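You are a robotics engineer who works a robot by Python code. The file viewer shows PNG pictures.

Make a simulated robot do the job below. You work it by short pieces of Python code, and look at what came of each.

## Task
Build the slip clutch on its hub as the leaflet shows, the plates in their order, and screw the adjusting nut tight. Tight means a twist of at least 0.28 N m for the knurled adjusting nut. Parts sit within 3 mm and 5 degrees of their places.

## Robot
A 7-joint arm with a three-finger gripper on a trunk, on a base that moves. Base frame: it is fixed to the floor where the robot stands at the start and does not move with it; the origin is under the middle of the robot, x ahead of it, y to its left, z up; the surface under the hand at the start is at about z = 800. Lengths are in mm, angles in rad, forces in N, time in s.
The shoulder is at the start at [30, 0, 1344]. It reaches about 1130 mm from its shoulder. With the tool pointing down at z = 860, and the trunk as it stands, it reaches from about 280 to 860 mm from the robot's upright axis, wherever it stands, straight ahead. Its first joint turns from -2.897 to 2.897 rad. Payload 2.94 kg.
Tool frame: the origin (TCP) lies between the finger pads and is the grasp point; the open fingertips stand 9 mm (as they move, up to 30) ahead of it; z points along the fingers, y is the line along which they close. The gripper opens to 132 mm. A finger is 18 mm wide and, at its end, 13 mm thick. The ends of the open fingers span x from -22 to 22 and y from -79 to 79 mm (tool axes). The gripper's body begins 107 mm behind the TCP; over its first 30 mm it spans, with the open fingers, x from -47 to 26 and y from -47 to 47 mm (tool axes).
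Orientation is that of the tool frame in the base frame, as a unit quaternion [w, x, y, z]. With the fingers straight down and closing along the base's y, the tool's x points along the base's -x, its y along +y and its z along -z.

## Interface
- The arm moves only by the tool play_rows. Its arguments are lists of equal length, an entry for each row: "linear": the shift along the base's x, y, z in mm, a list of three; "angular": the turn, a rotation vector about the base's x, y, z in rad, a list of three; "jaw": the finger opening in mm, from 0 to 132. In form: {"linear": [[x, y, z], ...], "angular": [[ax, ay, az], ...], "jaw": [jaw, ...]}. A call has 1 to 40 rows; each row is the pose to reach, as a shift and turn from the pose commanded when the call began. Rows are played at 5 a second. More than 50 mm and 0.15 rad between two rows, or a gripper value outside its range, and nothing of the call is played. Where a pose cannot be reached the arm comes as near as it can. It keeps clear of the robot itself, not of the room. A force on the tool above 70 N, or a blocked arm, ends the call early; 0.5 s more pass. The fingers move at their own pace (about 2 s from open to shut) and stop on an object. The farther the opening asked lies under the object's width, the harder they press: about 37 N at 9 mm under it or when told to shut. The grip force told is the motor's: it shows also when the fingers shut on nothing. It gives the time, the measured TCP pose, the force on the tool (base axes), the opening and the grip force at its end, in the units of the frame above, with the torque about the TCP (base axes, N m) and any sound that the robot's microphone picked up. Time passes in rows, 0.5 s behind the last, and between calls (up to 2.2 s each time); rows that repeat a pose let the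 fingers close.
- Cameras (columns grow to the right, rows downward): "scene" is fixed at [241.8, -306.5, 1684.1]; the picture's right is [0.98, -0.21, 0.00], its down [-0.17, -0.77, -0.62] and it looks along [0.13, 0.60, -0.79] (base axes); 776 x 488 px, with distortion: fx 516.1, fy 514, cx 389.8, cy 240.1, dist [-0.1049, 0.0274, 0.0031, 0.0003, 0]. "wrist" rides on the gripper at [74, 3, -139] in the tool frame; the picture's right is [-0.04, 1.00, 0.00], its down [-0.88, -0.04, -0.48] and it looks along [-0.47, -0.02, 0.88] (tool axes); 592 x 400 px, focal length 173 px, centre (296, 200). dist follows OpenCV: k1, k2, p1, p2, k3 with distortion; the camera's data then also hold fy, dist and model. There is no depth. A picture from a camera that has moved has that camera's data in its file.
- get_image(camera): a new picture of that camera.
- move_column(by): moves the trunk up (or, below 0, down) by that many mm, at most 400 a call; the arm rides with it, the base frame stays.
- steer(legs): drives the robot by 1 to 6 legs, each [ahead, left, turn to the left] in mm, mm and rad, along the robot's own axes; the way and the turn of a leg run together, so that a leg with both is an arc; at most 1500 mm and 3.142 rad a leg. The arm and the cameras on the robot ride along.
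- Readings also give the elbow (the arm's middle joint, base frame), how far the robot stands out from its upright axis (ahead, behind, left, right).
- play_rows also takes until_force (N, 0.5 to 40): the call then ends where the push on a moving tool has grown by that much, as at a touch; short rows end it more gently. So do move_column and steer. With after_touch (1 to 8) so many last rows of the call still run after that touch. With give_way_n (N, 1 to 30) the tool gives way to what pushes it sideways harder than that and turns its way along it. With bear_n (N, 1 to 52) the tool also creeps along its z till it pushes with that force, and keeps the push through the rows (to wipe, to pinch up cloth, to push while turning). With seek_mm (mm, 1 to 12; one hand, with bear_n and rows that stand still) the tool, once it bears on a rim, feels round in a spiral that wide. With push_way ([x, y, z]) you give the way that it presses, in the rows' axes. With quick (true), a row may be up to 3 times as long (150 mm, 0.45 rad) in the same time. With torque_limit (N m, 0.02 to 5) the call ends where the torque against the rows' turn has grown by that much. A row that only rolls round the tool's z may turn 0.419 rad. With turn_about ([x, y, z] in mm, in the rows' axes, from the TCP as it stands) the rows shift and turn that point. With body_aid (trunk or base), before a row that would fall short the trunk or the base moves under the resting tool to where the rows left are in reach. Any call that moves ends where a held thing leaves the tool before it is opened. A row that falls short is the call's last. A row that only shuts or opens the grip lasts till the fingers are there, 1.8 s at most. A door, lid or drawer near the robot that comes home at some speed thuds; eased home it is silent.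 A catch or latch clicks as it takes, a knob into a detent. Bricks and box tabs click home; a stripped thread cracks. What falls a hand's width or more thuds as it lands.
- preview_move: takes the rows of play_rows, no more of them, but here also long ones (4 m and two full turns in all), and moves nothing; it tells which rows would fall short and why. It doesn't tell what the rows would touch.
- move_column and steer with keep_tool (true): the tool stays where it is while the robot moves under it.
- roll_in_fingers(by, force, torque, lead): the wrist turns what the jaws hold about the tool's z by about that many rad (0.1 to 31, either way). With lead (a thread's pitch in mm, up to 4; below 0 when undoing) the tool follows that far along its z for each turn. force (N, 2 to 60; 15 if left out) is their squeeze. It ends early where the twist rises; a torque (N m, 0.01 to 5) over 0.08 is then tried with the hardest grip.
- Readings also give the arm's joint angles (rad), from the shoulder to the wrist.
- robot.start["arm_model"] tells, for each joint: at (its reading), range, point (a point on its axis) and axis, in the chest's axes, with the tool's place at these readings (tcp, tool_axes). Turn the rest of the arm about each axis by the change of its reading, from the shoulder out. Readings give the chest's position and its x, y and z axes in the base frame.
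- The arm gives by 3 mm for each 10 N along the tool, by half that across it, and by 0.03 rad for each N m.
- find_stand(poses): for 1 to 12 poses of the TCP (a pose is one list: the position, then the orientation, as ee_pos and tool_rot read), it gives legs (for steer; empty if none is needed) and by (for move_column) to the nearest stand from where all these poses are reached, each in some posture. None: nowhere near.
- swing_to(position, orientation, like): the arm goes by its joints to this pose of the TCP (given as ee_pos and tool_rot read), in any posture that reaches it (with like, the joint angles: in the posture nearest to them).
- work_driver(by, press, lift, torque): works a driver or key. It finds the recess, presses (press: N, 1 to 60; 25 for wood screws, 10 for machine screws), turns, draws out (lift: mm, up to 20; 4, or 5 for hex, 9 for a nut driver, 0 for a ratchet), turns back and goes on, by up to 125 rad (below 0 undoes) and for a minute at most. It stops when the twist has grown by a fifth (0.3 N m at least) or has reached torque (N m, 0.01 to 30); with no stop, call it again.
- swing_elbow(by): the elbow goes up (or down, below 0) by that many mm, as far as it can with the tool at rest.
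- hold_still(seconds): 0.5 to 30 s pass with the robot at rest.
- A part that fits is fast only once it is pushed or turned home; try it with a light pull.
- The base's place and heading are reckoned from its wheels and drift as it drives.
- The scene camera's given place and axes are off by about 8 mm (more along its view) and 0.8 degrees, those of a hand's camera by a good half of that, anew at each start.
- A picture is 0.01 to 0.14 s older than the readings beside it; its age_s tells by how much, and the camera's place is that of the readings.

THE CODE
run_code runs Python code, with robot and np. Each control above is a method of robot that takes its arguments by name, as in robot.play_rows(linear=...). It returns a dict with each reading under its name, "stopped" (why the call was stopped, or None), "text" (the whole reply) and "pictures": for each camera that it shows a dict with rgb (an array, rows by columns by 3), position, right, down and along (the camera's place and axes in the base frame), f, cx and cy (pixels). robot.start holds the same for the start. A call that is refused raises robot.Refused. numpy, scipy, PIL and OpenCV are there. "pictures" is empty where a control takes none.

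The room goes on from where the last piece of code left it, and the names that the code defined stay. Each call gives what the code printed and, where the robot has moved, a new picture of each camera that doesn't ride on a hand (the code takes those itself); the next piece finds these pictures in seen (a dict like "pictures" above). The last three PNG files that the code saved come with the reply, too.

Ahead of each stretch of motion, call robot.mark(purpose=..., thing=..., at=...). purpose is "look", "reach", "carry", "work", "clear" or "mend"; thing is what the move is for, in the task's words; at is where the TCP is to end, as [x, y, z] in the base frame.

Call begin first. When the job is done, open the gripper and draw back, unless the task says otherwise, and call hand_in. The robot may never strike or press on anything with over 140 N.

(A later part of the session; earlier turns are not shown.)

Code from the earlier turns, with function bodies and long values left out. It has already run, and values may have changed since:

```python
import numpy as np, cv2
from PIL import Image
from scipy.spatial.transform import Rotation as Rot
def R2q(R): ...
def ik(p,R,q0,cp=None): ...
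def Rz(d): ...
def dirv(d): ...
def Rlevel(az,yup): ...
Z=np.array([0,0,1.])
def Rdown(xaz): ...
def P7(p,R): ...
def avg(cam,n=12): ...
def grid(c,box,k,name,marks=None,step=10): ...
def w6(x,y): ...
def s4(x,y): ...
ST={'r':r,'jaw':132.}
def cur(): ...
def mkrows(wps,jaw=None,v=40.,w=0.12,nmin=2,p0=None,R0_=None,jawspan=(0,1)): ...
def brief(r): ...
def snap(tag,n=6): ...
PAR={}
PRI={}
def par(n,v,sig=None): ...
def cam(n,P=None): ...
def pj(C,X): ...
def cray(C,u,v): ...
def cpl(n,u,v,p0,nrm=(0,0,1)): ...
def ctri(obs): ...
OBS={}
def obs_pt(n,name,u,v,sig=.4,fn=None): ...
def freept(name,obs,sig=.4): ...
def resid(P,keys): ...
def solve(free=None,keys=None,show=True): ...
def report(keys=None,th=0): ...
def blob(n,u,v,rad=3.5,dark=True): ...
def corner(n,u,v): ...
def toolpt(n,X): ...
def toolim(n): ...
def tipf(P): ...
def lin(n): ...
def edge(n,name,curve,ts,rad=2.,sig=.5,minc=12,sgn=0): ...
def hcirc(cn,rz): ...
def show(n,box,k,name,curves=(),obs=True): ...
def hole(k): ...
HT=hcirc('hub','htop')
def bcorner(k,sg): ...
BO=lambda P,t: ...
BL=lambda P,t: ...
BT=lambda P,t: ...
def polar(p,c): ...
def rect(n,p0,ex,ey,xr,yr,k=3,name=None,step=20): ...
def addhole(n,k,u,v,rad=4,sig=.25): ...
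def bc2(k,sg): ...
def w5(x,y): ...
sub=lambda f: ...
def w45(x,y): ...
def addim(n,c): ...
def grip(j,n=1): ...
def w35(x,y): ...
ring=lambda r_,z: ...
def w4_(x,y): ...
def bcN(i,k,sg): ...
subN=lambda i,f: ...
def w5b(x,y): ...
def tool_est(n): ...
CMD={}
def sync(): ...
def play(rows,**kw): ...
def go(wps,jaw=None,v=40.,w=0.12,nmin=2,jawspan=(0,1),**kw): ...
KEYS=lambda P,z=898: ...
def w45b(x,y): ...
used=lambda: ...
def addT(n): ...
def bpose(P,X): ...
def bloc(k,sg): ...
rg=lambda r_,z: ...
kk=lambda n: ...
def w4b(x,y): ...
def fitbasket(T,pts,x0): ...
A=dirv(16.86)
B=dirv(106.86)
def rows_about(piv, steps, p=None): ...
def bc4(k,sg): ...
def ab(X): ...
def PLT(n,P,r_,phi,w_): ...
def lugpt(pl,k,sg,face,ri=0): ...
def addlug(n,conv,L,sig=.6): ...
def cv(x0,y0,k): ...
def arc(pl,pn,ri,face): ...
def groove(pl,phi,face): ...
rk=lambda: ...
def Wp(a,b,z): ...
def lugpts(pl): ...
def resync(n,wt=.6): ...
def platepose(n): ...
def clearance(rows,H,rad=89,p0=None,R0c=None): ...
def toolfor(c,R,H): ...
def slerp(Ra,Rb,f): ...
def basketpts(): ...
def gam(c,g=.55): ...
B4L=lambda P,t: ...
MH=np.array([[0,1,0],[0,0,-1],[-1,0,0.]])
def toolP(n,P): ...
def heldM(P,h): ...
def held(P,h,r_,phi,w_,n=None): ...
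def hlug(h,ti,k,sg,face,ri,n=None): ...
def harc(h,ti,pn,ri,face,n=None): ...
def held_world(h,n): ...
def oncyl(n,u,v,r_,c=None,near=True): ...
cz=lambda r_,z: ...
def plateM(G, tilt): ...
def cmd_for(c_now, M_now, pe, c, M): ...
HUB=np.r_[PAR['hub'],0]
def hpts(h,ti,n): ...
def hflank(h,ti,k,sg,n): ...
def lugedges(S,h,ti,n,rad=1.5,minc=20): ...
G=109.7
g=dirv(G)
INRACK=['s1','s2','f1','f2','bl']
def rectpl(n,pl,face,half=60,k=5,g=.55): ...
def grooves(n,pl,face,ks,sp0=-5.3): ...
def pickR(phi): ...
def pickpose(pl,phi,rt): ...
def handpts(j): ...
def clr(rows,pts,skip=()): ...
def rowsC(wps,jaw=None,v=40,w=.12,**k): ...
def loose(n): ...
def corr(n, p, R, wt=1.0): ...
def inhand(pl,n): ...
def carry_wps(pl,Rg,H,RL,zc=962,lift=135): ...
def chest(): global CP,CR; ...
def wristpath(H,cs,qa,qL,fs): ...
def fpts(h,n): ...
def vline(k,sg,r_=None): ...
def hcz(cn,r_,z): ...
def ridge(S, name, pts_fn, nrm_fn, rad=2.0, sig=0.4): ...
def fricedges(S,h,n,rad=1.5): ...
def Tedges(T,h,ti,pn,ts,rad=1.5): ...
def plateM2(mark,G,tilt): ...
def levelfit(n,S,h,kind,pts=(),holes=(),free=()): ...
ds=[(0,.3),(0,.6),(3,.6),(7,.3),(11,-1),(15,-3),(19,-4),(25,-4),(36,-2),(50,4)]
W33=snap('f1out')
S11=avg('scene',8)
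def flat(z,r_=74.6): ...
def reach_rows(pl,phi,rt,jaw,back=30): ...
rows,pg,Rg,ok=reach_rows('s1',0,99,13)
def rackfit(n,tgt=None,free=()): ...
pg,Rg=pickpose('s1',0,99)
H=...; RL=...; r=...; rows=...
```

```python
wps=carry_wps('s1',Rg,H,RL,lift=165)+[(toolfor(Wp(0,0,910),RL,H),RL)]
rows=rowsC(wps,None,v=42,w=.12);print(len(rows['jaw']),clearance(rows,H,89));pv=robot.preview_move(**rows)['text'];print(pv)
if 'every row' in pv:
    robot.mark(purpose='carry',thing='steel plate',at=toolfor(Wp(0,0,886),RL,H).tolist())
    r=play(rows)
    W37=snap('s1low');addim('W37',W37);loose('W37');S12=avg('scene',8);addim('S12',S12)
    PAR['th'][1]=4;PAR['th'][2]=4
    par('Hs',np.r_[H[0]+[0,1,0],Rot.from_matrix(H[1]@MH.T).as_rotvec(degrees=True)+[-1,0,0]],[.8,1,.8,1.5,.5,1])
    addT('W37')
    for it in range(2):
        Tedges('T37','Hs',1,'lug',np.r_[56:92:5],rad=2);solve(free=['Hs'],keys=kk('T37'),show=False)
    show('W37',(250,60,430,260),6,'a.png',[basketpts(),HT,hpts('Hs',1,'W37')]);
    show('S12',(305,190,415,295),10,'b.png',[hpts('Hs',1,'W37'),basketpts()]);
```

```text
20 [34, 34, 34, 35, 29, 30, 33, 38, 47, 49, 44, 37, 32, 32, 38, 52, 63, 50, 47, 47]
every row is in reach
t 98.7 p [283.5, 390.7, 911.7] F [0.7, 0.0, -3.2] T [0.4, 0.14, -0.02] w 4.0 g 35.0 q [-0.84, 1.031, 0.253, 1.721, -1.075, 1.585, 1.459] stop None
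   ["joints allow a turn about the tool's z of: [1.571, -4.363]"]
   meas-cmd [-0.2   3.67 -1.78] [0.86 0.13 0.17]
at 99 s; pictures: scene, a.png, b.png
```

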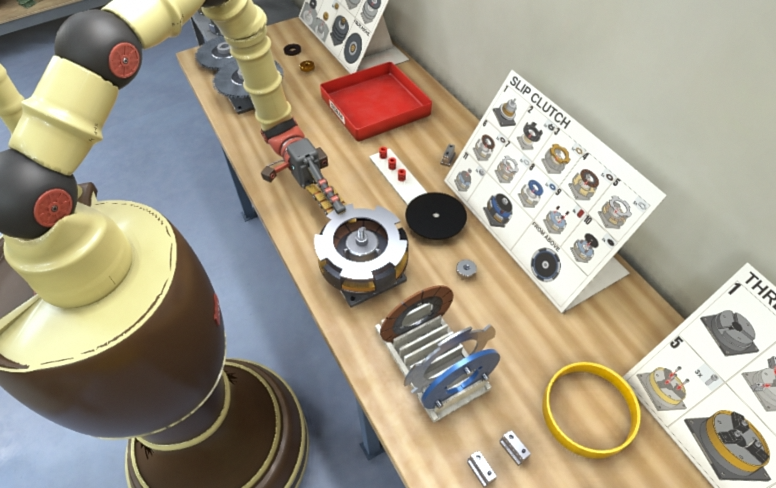

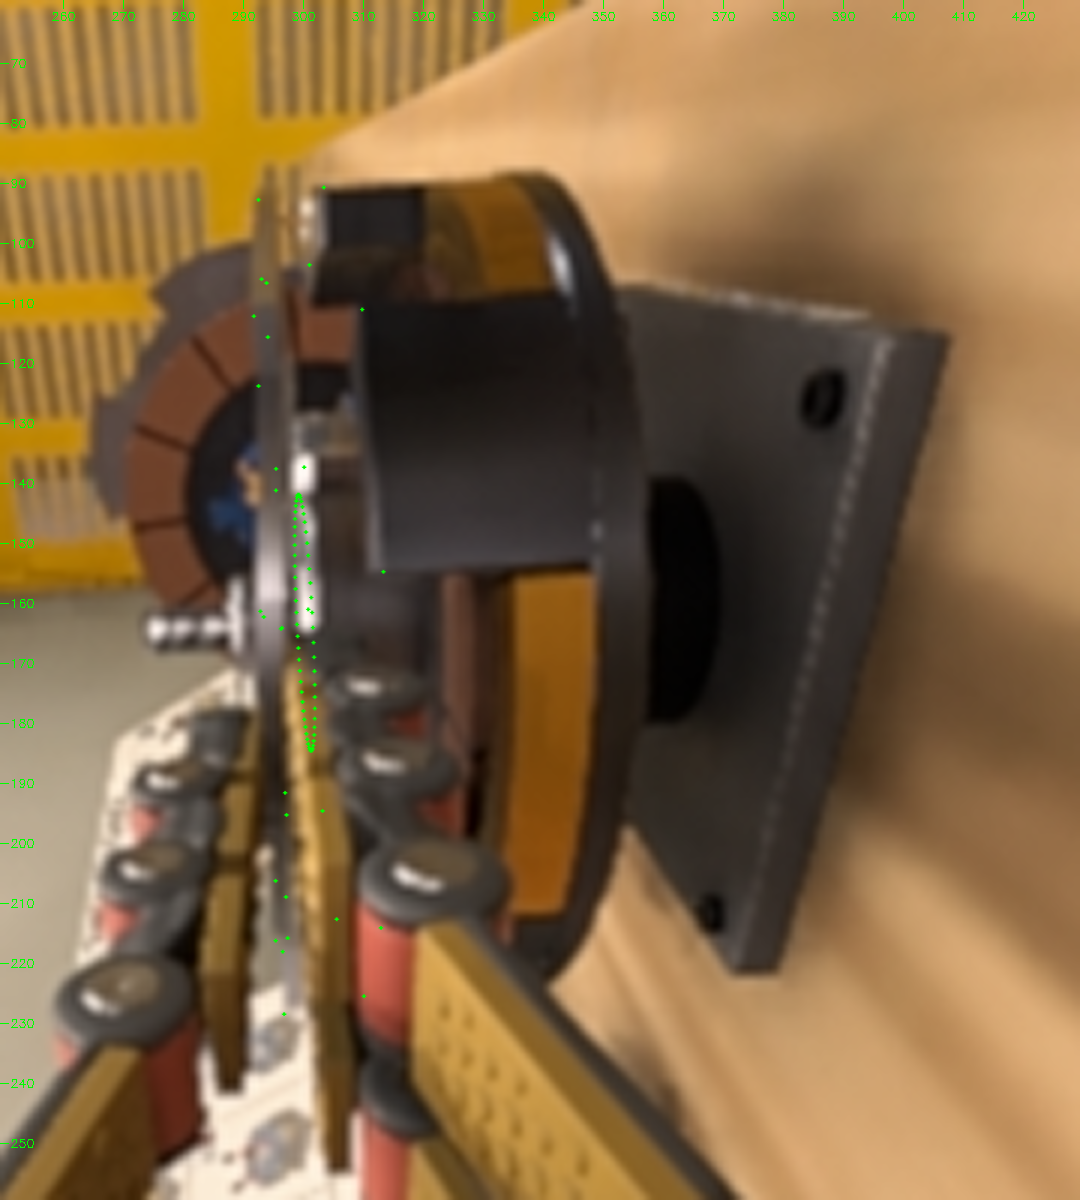

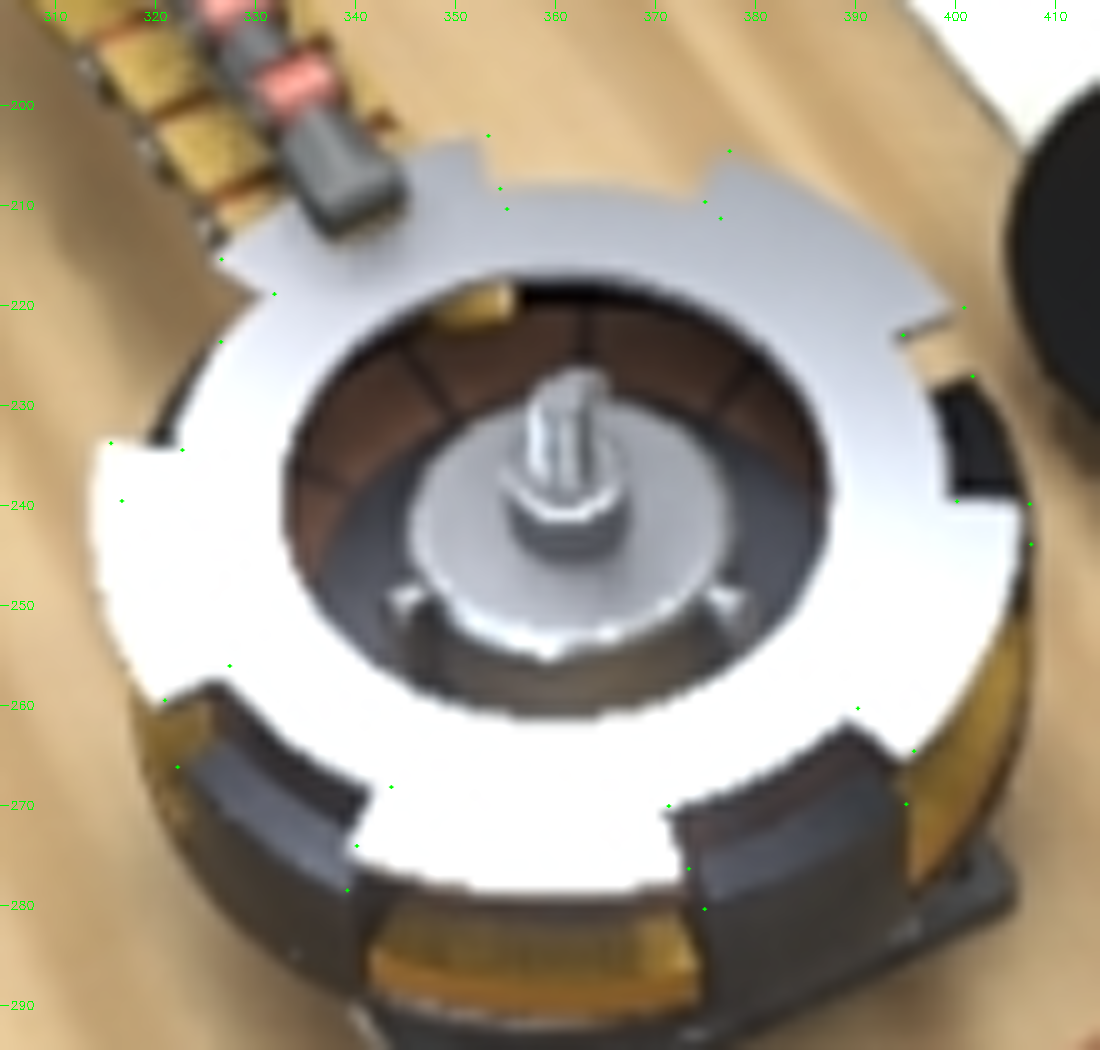

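```python
PRI['Hs'][1][:]=[2,1,1,1.5,1.5,1]
c6=cv(250,60,6)
cn,Mn,pe=levelfit('W37','S12','Hs','s',pts=[(2,-1,c6(325,189)),(1,-1,c6(382,573))],holes=[(0,7),(3,5)],free=['Hs'])
grid(gam(W37),(275,75,325,240),8,'a.png',pj(cam('T37'),np.vstack([hlug('Hs',1,k,s_,f,0)(PAR) for k in(-1,0,1) for s_ in(1,-1) for f in(1,-1)])));
show('S12',(305,190,415,295),10,'b.png',[hpts('Hs',1,'W37'),basketpts()]);
```

```text
dp_W37 [-0.42, 0.39, 0.22, 0.0, -0.0, -0.0] +- [0.51, 0.54, 0.53, 0.0, 0.0, 0.0]
Hs [-1.2, 1.96, 99.34, -1.58, -0.14, 0.03] +- [0.34, 0.45, 0.66, 0.32, 0.22, 0.27]
[(('W37', 'c2-1'), 2, 0.21), (('W37', 'c1-1'), 2, 0.32), (('W37', 'h1'), 2, 0.48), (('W37', 'h4'), 2, 0.46), (('S12', 'Hso'), 19, 0.38), (('S12', 'Hsn'), 20, 0.17), (('S12', 'Hsi'), 26, 0.5), (('S12', 'Hsf01'), 3, 0.19), (('S12', 'Hsf0-1'), 3, 0.11), (('S12', 'Hsf11'), 3, 0.32), (('S12', 'Hsf1-1'), 3, 0.39), (('S12', 'Hsf21'), 3, 0.43), (('S12', 'Hsf2-1'), 3, 0.57), (('S12', 'Hsf31'), 3, 0.45), (('S12', 'Hsf3-1'), 3, 0.54), (('S12', 'Hsf4-1'), 3, 0.11)]
centre rel hub [ -0.69   3.77 904.6 ] mark az 110.0 up a,b (deg) [-0.14 -4.38]
true-cmd [-1.45  2.76 -2.09]
at 99 s; pictures: a.png, b.png
```

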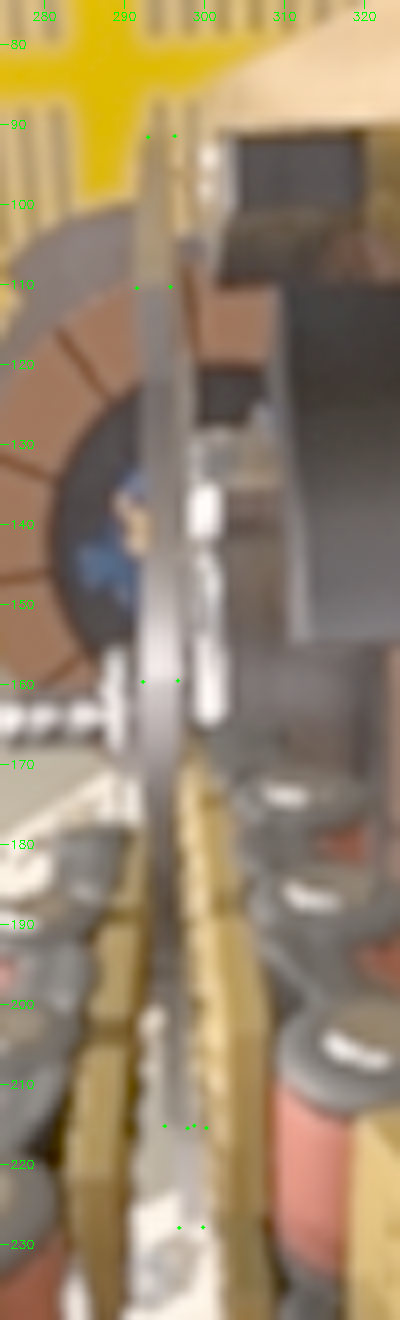

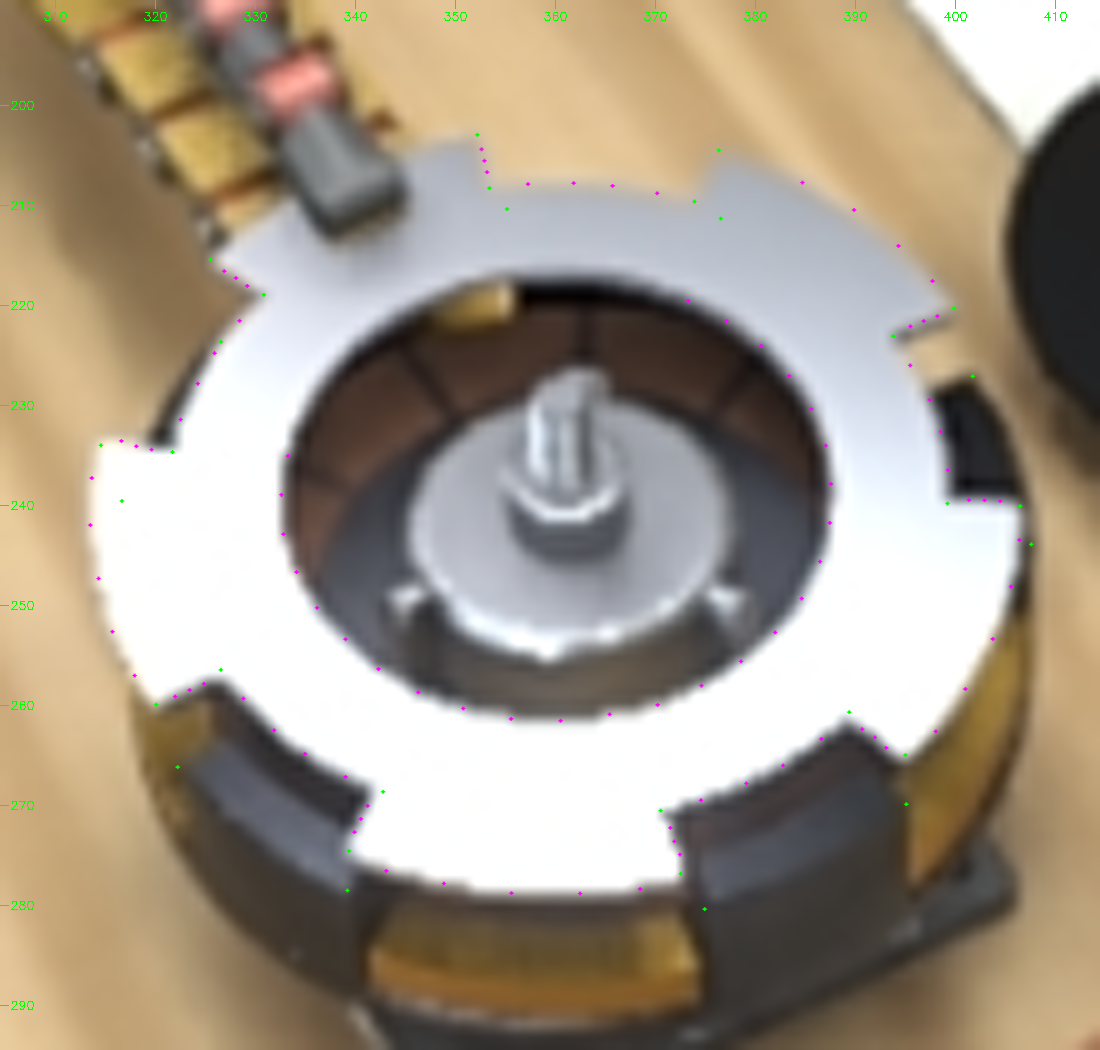

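```python
OFF=(np.array([0,-.6,-.5]),np.radians([-.3,-.3,0]))
def cmd_abs(h,c,M,off=None):
    off=OFF if off is None else off
    R=M@heldM(PAR,h).T;p=c-R@PAR[h][:3]
    return p-off[0],Rot.from_rotvec(-off[1]).as_matrix()@R
AX0=HUB+[-.3,-.1,0]
wps=[cmd_abs('Hs',AX0+Z*904.5,plateM(G,4)),cmd_abs('Hs',AX0+Z*901,plateM(G,4)),cmd_abs('Hs',AX0+Z*892,plateM(G,4.8)),cmd_abs('Hs',AX0+Z*885,plateM(G,5.4))]
r=go(wps,v=2.2,w=.02,until_force=4)
W38=snap('s1in');addim('W38',W38);loose('W38');S13=avg('scene',8);addim('S13',S13)
cn,Mn,pe=levelfit('W38','S13','Hs','s',holes=[(0,7),(3,5)])
grid(gam(W38),(250,60,430,260),6,'a.png');
show('S13',(305,195,415,300),9,'b.png',[hpts('Hs',1,'W38'),basketpts()],obs=False);
```

```text
t 101.2 p [284.1, 389.0, 900.9] F [0.2, 0.3, -1.4] T [-0.12, 0.17, -0.05] w 4.0 g 35.2 q [-0.834, 1.061, 0.255, 1.691, -1.07, 1.588, 1.445] stop stopped in row 10: the force on the tool changed by as much as was asked; the commanded pose now lies on the row's line, as far along as the tool got
   ["joints allow a turn about the tool's z of: [1.571, -4.363]", "stopped in row 10: the force on the tool changed by as much as was asked; the commanded pose now lies on the row's line, as far along as the tool got"]
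   meas-cmd [-0.11  1.98 -0.03] [-1.21  0.21 -0.23]
dp_W38 [-1.24, 1.26, -0.67, -0.01, -0.0, 0.0] +- [0.36, 0.34, 0.54, 0.0, 0.0, 0.0]
[(('W38', 'h1'), 2, 0.34), (('W38', 'h4'), 2, 0.13), (('S13', 'Hso'), 19, 0.19), (('S13', 'Hsn'), 18, 0.36), (('S13', 'Hsi'), 26, 0.57), (('S13', 'Hsf01'), 3, 0.8), (('S13', 'Hsf0-1'), 3, 0.57), (('S13', 'Hsf11'), 3, 0.23), (('S13', 'Hsf1-1'), 3, 0.45), (('S13', 'Hsf21'), 3, 0.48), (('S13', 'Hsf2-1'), 3, 0.74), (('S13', 'Hsf31'), 3, 0.33), (('S13', 'Hsf3-1'), 3, 0.16), (('S13', 'Hsf41'), 3, 0.79), (('S13', 'Hsf4-1'), 2, 0.92)]
centre rel hub [ -0.06   4.01 894.19] mark az 109.69 up a,b (deg) [ 1.05 -3.79]
true-cmd [-0.95  3.42 -0.84]
at 101 s; pictures: scene, a.png, b.png
```

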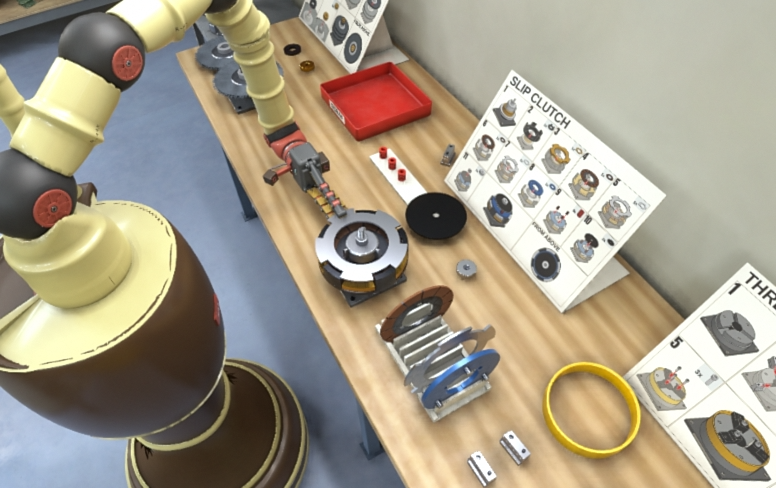

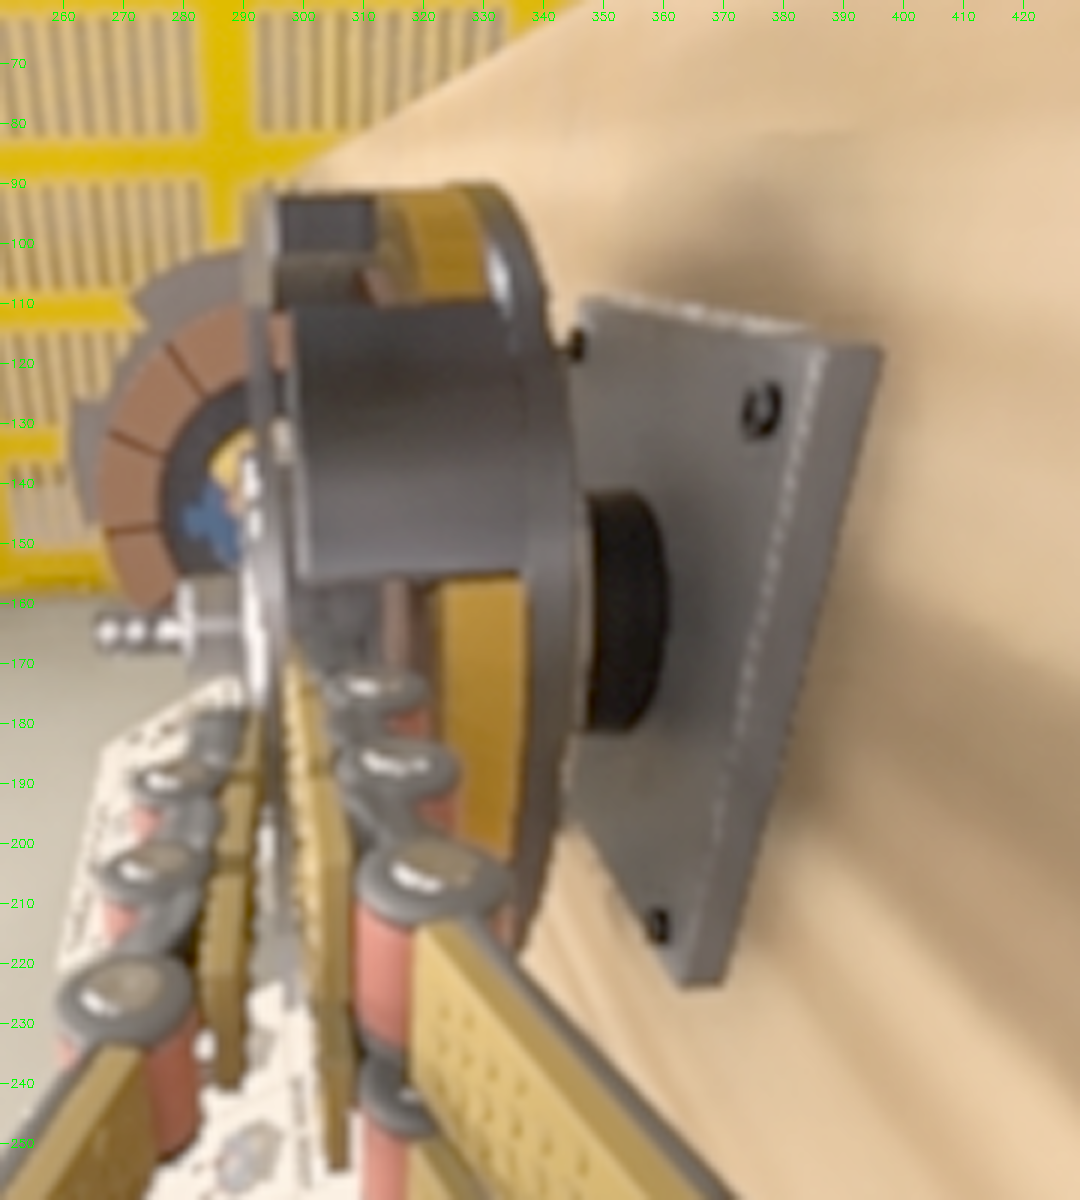

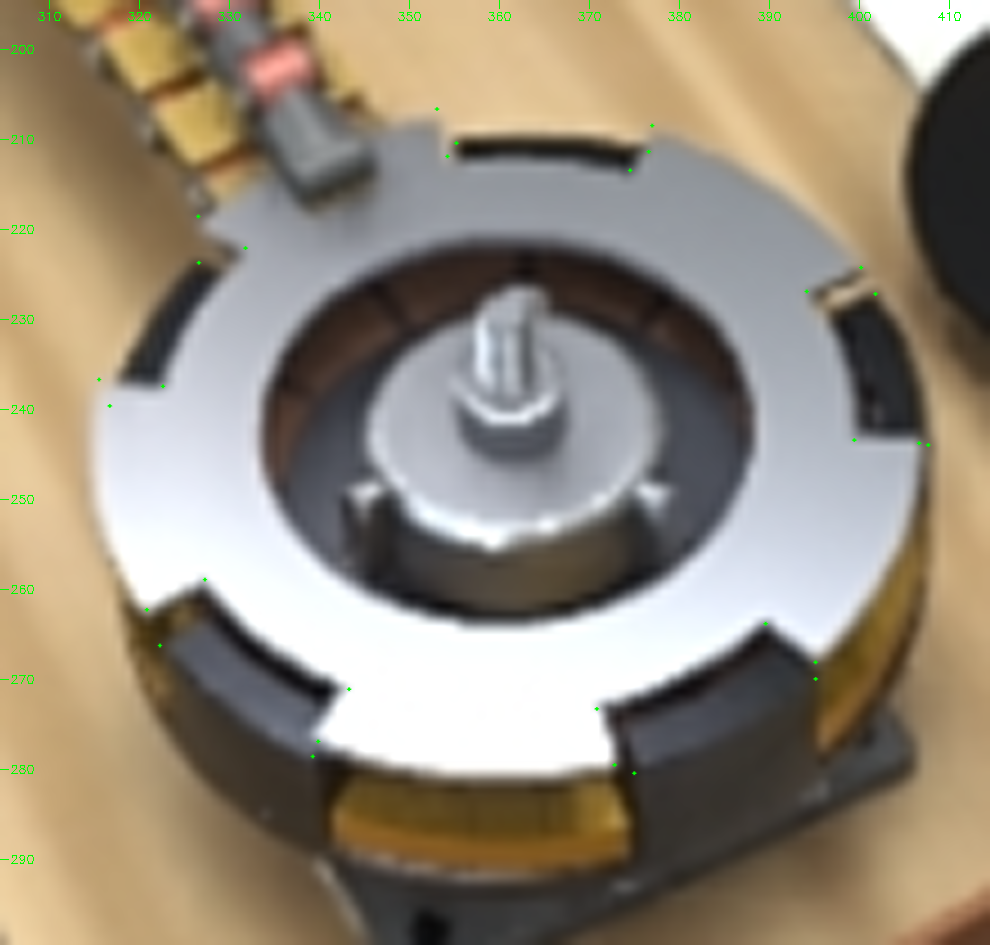

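```python
r=go([(CMD['p']+Z*1.5-B*1.2,None),(CMD['p']+Z*1.5-B*3.8-A*.3,None)],v=2,nmin=3)
W39=snap('s1adj');addim('W39',W39);loose('W39');S14=avg('scene',8);addim('S14',S14)
cn,Mn,pe=levelfit('W39','S14','Hs','s',holes=[(0,7),(3,5)])
grid(gam(W39),(250,60,430,260),5,'a.png');
show('S14',(305,195,415,300),9,'b.png',[hpts('Hs',1,'W39'),basketpts()],obs=False);
```

```text
t 102.9 p [283.5, 384.8, 901.5] F [-0.1, 1.9, -3.2] T [0.35, 0.15, 0.05] w 4.0 g 35.3 q [-0.829, 1.04, 0.26, 1.71, -1.077, 1.564, 1.463] stop None
   ["joints allow a turn about the tool's z of: [1.571, -4.363]"]
   meas-cmd [-1.52  1.5  -0.93] [ 0.25 -0.12 -0.01]
dp_W39 [-0.58, 0.56, -0.11, -0.0, -0.0, 0.0] +- [0.35, 0.32, 0.53, 0.0, 0.0, 0.0]
[(('W39', 'h1'), 2, 0.18), (('W39', 'h4'), 2, 0.25), (('S14', 'Hso'), 18, 0.45), (('S14', 'Hsn'), 20, 0.21), (('S14', 'Hsi'), 26, 0.43), (('S14', 'Hsf01'), 3, 0.35), (('S14', 'Hsf0-1'), 3, 0.45), (('S14', 'Hsf11'), 3, 0.53), (('S14', 'Hsf1-1'), 3, 0.26), (('S14', 'Hsf21'), 3, 0.47), (('S14', 'Hsf2-1'), 3, 0.46), (('S14', 'Hsf31'), 3, 0.34), (('S14', 'Hsf3-1'), 3, 0.7), (('S14', 'Hsf41'), 3, 0.28), (('S14', 'Hsf4-1'), 3, 0.48)]
centre rel hub [ -1.04  -1.5  892.42] mark az 109.69 up a,b (deg) [ 0.12 -5.28]
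true-cmd [-1.02  1.41 -1.62]
at 103 s; pictures: scene, a.png, b.png
```

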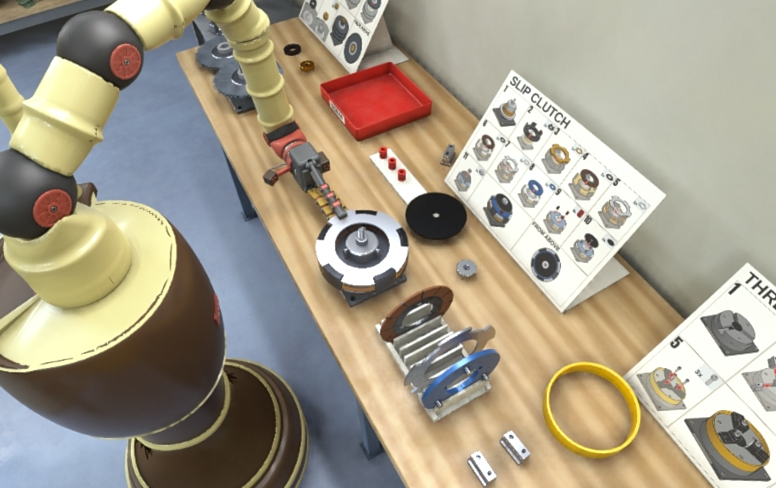

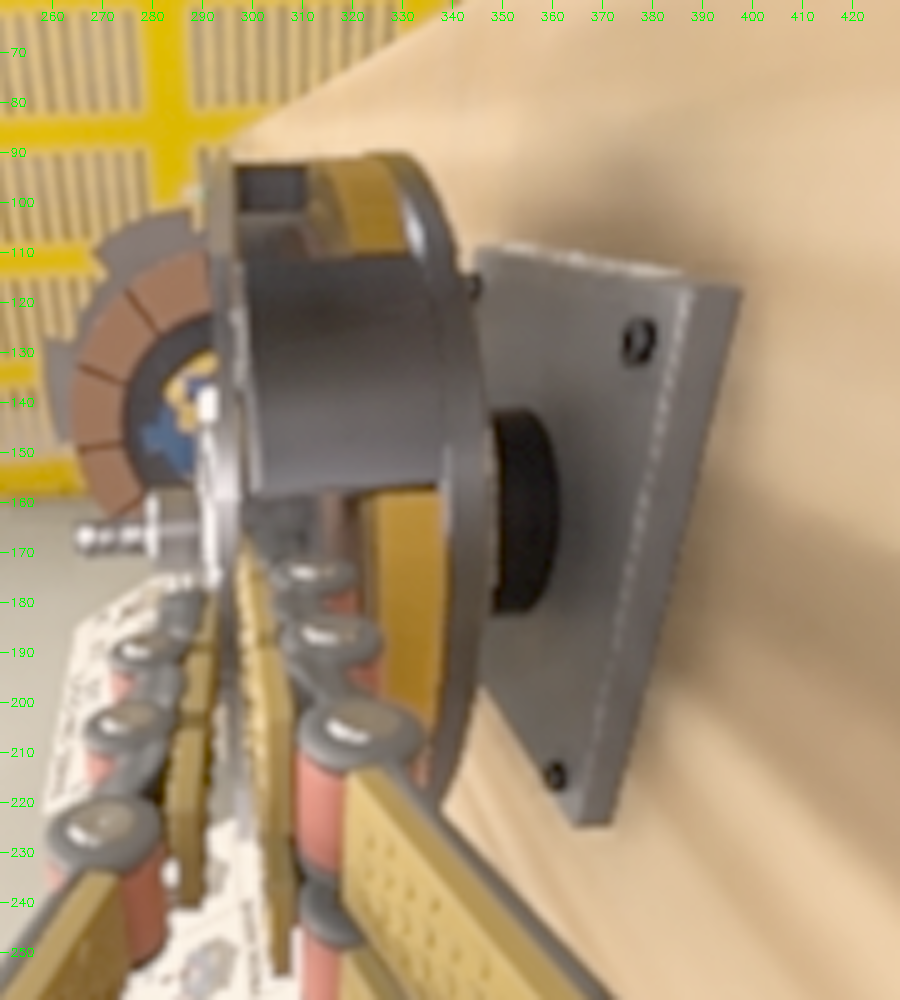

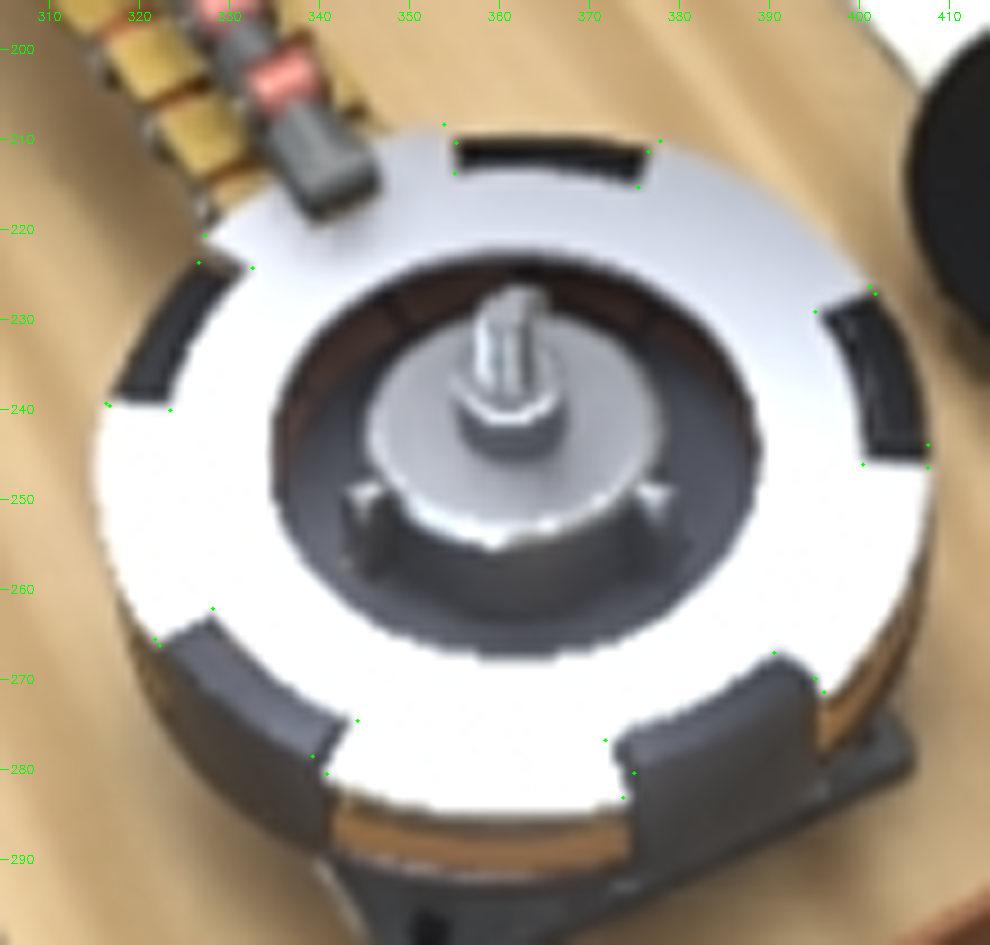

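```python
r=go([(CMD['p']-Z*6.8+B*.9+A*.7,None)],v=2,nmin=3,until_force=4)
W40=snap('s1in2');addim('W40',W40);loose('W40');S15=avg('scene',8);addim('S15',S15)
cn,Mn,pe=levelfit('W40','S15','Hs','s',holes=[(0,7),(3,5)])
def letgo(thing,jaw=10,up=1.5,out=50,drop=1):
    robot.mark(purpose='clear',thing=thing,at=(CMD['p']+out*g).tolist())
    ds=[(0,up*.5),(0,up),(3,up),(7,up),(11,up-drop*.5),(15,up-drop),(19,up-drop),(25,up-drop),(36,up),(out,up+5)]
    return play(dict(linear=[(g*d+Z*z).tolist() for d,z in ds],angular=[[0,0,0]]*len(ds),jaw=[jaw]*len(ds)))
if cn[2]<887.5:
    r=letgo('steel plate',up=2.2,drop=3)
W41=snap('s1out');addim('W41',W41);S16=avg('scene',8);addim('S16',S16)
grid(gam(W41),(240,60,400,260),6,'a.png',pj(cam('W41'),flat(879,88.8)));
show('S16',(305,195,415,300),9,'b.png',[flat(879,88.8),flat(879,53.6)]);
```

```text
t 104.2 p [284.6, 385.6, 899.3] F [0.0, 0.9, -4.7] T [0.36, 0.14, 0.07] w 4.0 g 36.0 q [-0.829, 1.044, 0.262, 1.709, -1.077, 1.562, 1.464] stop stopped in row 4: the force on the tool changed by as much as was asked; the commanded pose now lies on the row's line, as far along as the tool got
   ["joints allow a turn about the tool's z of: [1.571, -4.363]", "stopped in row 4: the force on the tool changed by as much as was asked; the commanded pose now lies on the row's line, as far along as the tool got"]
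   meas-cmd [-0.62  1.78  0.24] [ 0.25 -0.12 -0.01]
dp_W40 [-1.48, -0.59, -0.31, 0.0, -0.0, -0.0] +- [0.35, 0.33, 0.53, 0.0, 0.0, 0.0]
[(('W40', 'h1'), 2, 0.16), (('W40', 'h4'), 2, 0.27), (('S15', 'Hso'), 20, 0.57), (('S15', 'Hsn'), 20, 0.36), (('S15', 'Hsi'), 26, 0.42), (('S15', 'Hsf01'), 3, 0.46), (('S15', 'Hsf0-1'), 3, 0.5), (('S15', 'Hsf11'), 3, 0.63), (('S15', 'Hsf1-1'), 3, 0.35), (('S15', 'Hsf21'), 3, 0.47), (('S15', 'Hsf2-1'), 3, 0.36), (('S15', 'Hsf31'), 3, 0.11), (('S15', 'Hsf3-1'), 3, 0.87), (('S15', 'Hsf41'), 3, 0.4), (('S15', 'Hsf4-1'), 3, 0.22)]
centre rel hub [ -0.78  -1.2  890.74] mark az 109.74 up a,b (deg) [ 0.08 -5.22]
true-cmd [-1.15  1.23 -0.05]
at 104 s; pictures: scene, a.png, b.png
```

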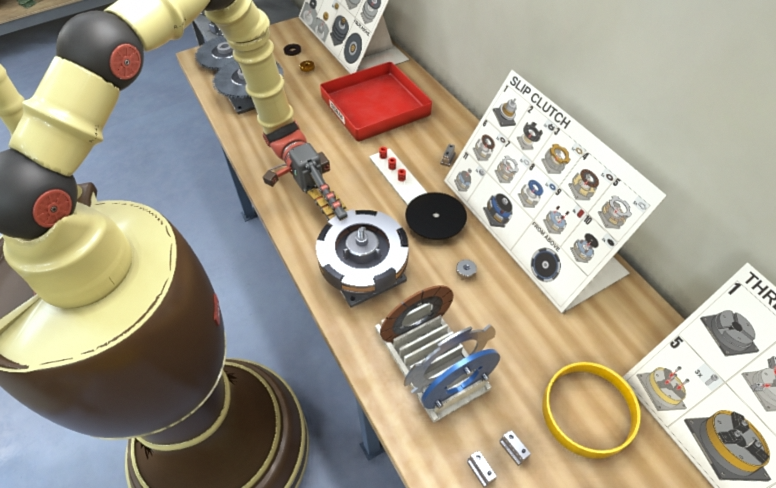

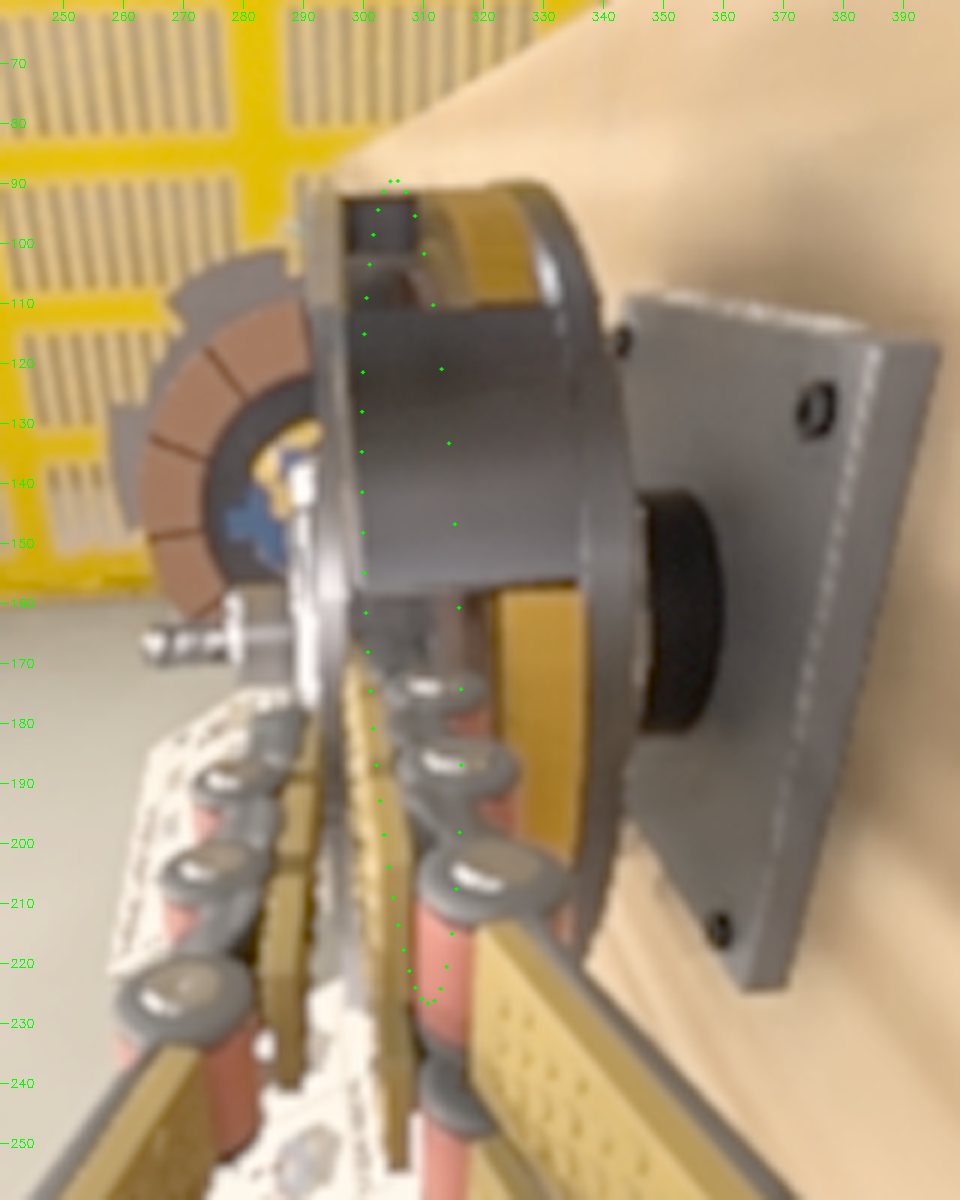

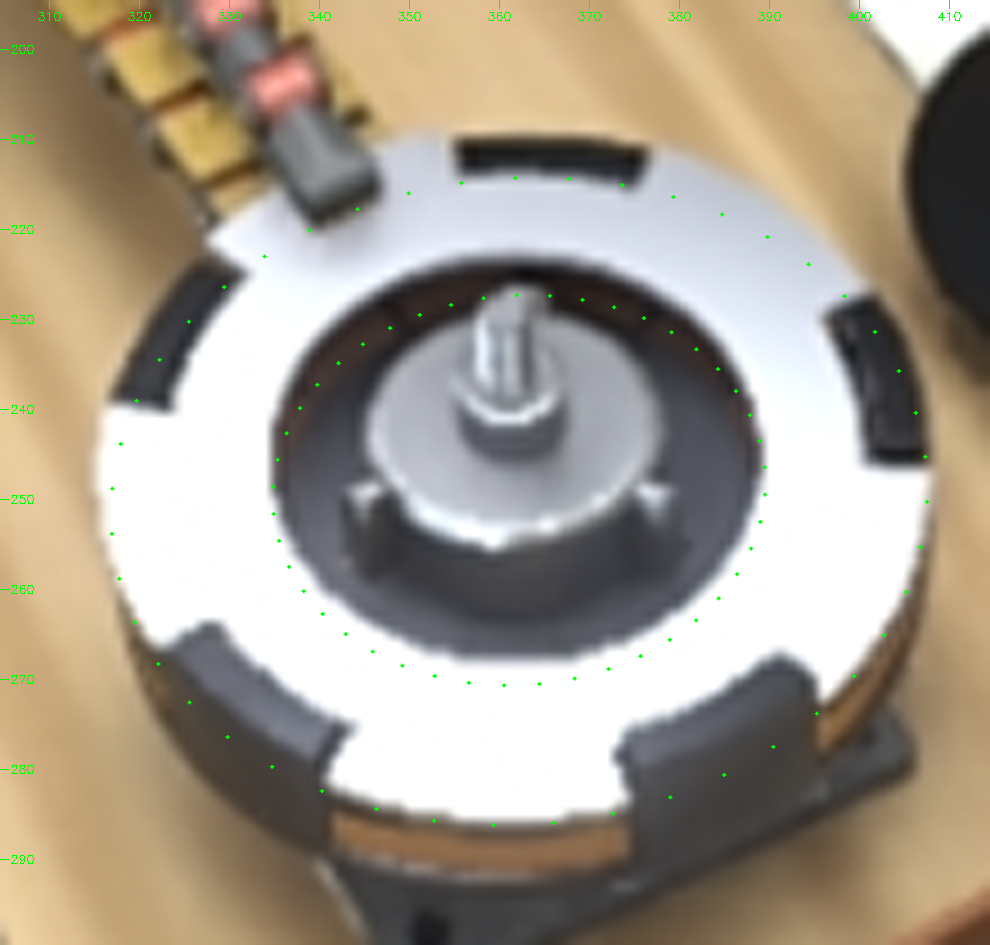

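```python
r=go([(CMD['p']-Z*5.2+B*.7+A*.4,None)],v=1.8,nmin=3,until_force=7)
W40=snap('s1in3');addim('W40',W40);loose('W40');S15=avg('scene',8);addim('S15',S15)
for k in kk('W40')+kk('S15'):OBS.pop(k)
cn,Mn,pe=levelfit('W40','S15','Hs','s',holes=[(0,7),(3,5)])
if cn[2]<888:
    r=letgo('steel plate',up=2.2,drop=3)
W41=snap('s1out');addim('W41',W41);S16=avg('scene',8);addim('S16',S16)
grid(gam(W41),(240,60,400,260),6,'a.png',pj(cam('W41'),flat(879,88.8)));
show('S16',(305,195,415,300),9,'b.png',[flat(879,88.8),flat(879,53.6)]);
```

```text
t 105.6 p [284.6, 384.0, 893.7] F [-0.6, 4.5, -2.9] T [0.21, 0.08, -0.03] w 4.0 g 35.3 q [-0.827, 1.059, 0.264, 1.693, -1.075, 1.567, 1.466] stop None
   ["joints allow a turn about the tool's z of: [1.571, -4.363]"]
   meas-cmd [-0.8  -0.61 -0.16] [-0.13 -0.35 -0.18]
dp_W40 [-0.93, 0.22, 0.17, -0.0, -0.0, 0.0] +- [0.36, 0.33, 0.53, 0.0, 0.0, 0.0]
[(('W40', 'h1'), 2, 0.17), (('W40', 'h4'), 2, 0.18), (('S15', 'Hso'), 19, 0.54), (('S15', 'Hsn'), 17, 0.36), (('S15', 'Hsi'), 26, 0.4), (('S15', 'Hsf01'), 3, 0.57), (('S15', 'Hsf0-1'), 3, 0.63), (('S15', 'Hsf11'), 3, 0.46), (('S15', 'Hsf1-1'), 3, 0.12), (('S15', 'Hsf21'), 3, 0.56), (('S15', 'Hsf2-1'), 3, 0.15), (('S15', 'Hsf31'), 3, 0.27), (('S15', 'Hsf41'), 3, 0.59), (('S15', 'Hsf4-1'), 3, 0.86)]
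centre rel hub [ -0.64  -0.89 886.12] mark az 109.55 up a,b (deg) [ 0.05 -4.84]
true-cmd [-1.    0.94 -0.13]
t 108.1 p [269.5, 432.4, 900.3] F [-1.3, 0.6, 1.4] T [0.04, 0.02, -0.02] w 10.1 g 0.0 q [-0.908, 1.065, 0.243, 1.644, -0.997, 1.604, 1.417] stop None
   ["joints allow a turn about the tool's z of: [1.571, -4.363]"]
   meas-cmd [ 0.95  0.72 -0.76] [ 0.38  0.07 -0.16]
at 108 s; pictures: scene, a.png, b.png
```

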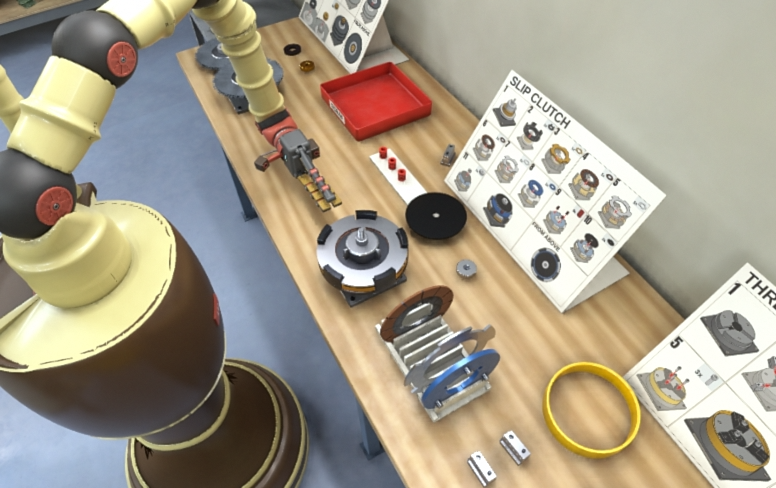

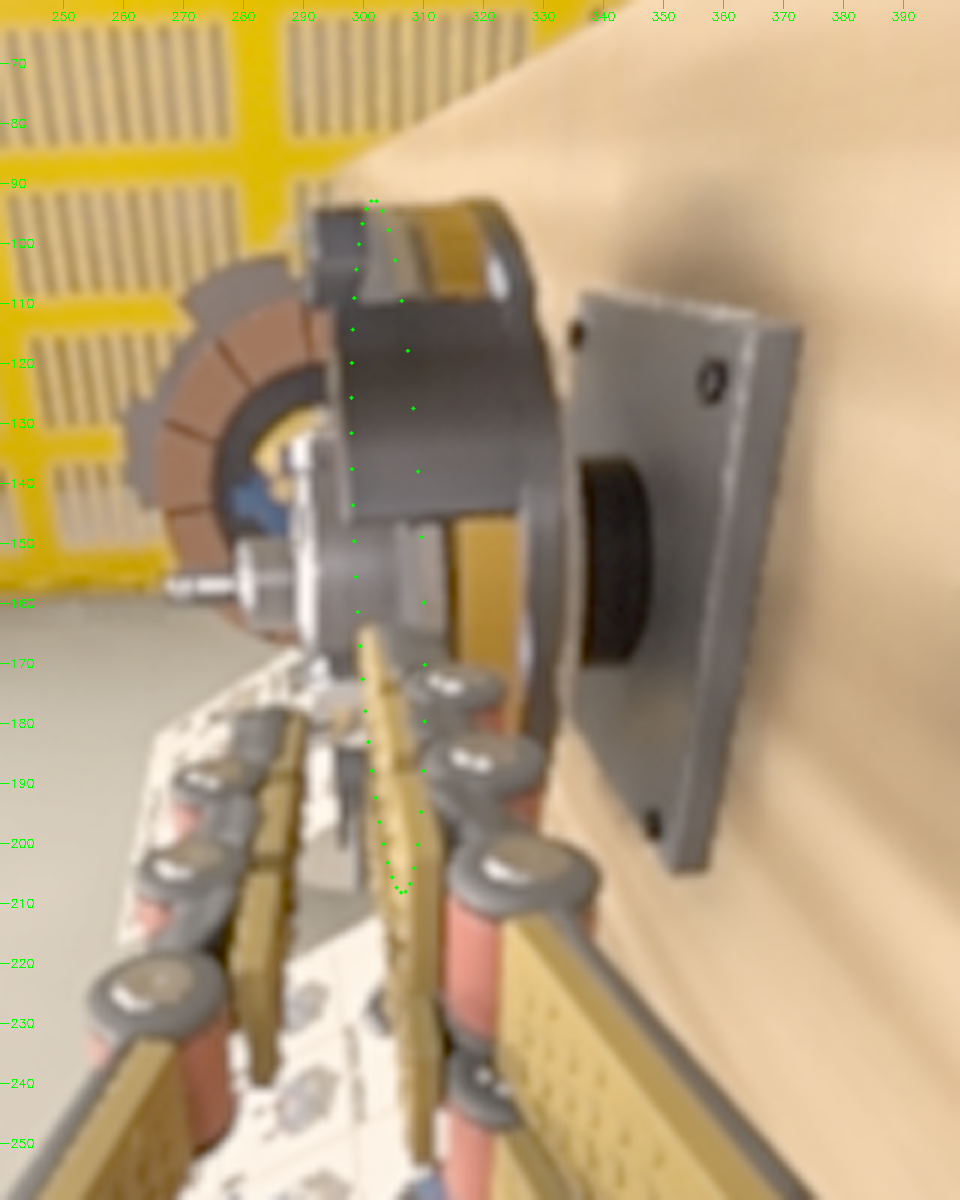

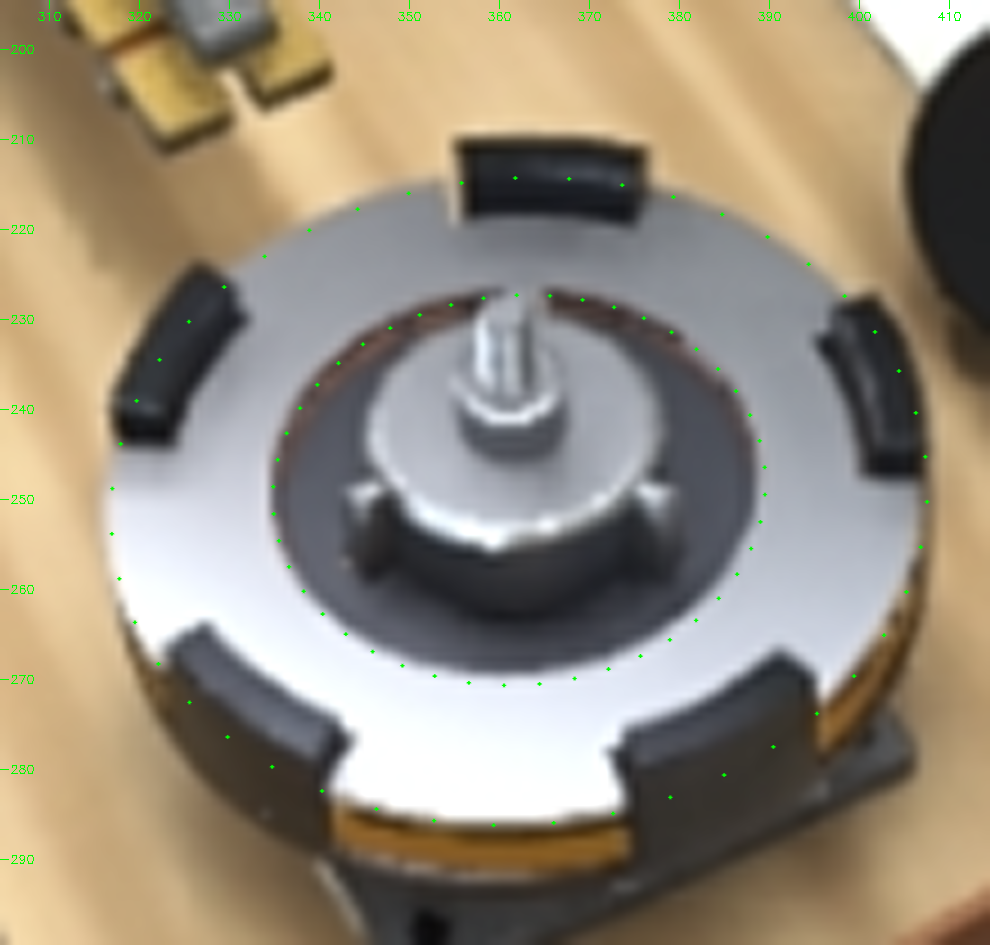

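```python
pg,Rg=pickpose('f2',27.6,84.5);pre=pg-Rg[:,2]*36;R0c=CMD['R']
wps=[(Wp(-10,145,945),slerp(R0c,Rg,.1)),(Wp(-20,60,1012),slerp(R0c,Rg,.45)),(Wp(-38,-85,1026),slerp(R0c,Rg,.85)),(pre-Rg[:,2]*14+B*8,Rg),(pre,Rg)]
rows=rowsC(wps,13,v=42,w=.125);print(len(rows['jaw']),clr(rows,handpts(13)));pv=robot.preview_move(**rows);print(pv['text'])
if 'every row' in pv['text']:
    robot.mark(purpose='reach',thing='friction plate',at=pg.tolist())
    r=play(rows)
    W42=snap('overf2');addim('W42',W42);loose('W42')
    show('W42',(150,60,450,300),4.5,'w.png',[arc('f2','fr',0,1),arc('f2','fr',0,-1),arc('bl','blr',0,-1),basketpts(),lugpts('s2')]);
```

```text
15 [29, 31, 41, 51, 60, 63, 56, 49, 49, 51, 63, 77, 46, 30, 18]
every row is in reach
t 112.2 p [331.3, 106.5, 986.8] F [0.3, 0.4, -0.4] T [-0.01, 0.01, -0.02] w 12.0 g 0.0 q [0.464, 0.113, 0.483, 2.08, -1.854, -0.339, 1.173] stop None
   ["joints allow a turn about the tool's z of: [1.92, -4.887]"]
   meas-cmd [-1.05 -0.82 -2.3 ] [ 0.01  0.01 -0.05]
at 112 s; pictures: scene, w.png
```

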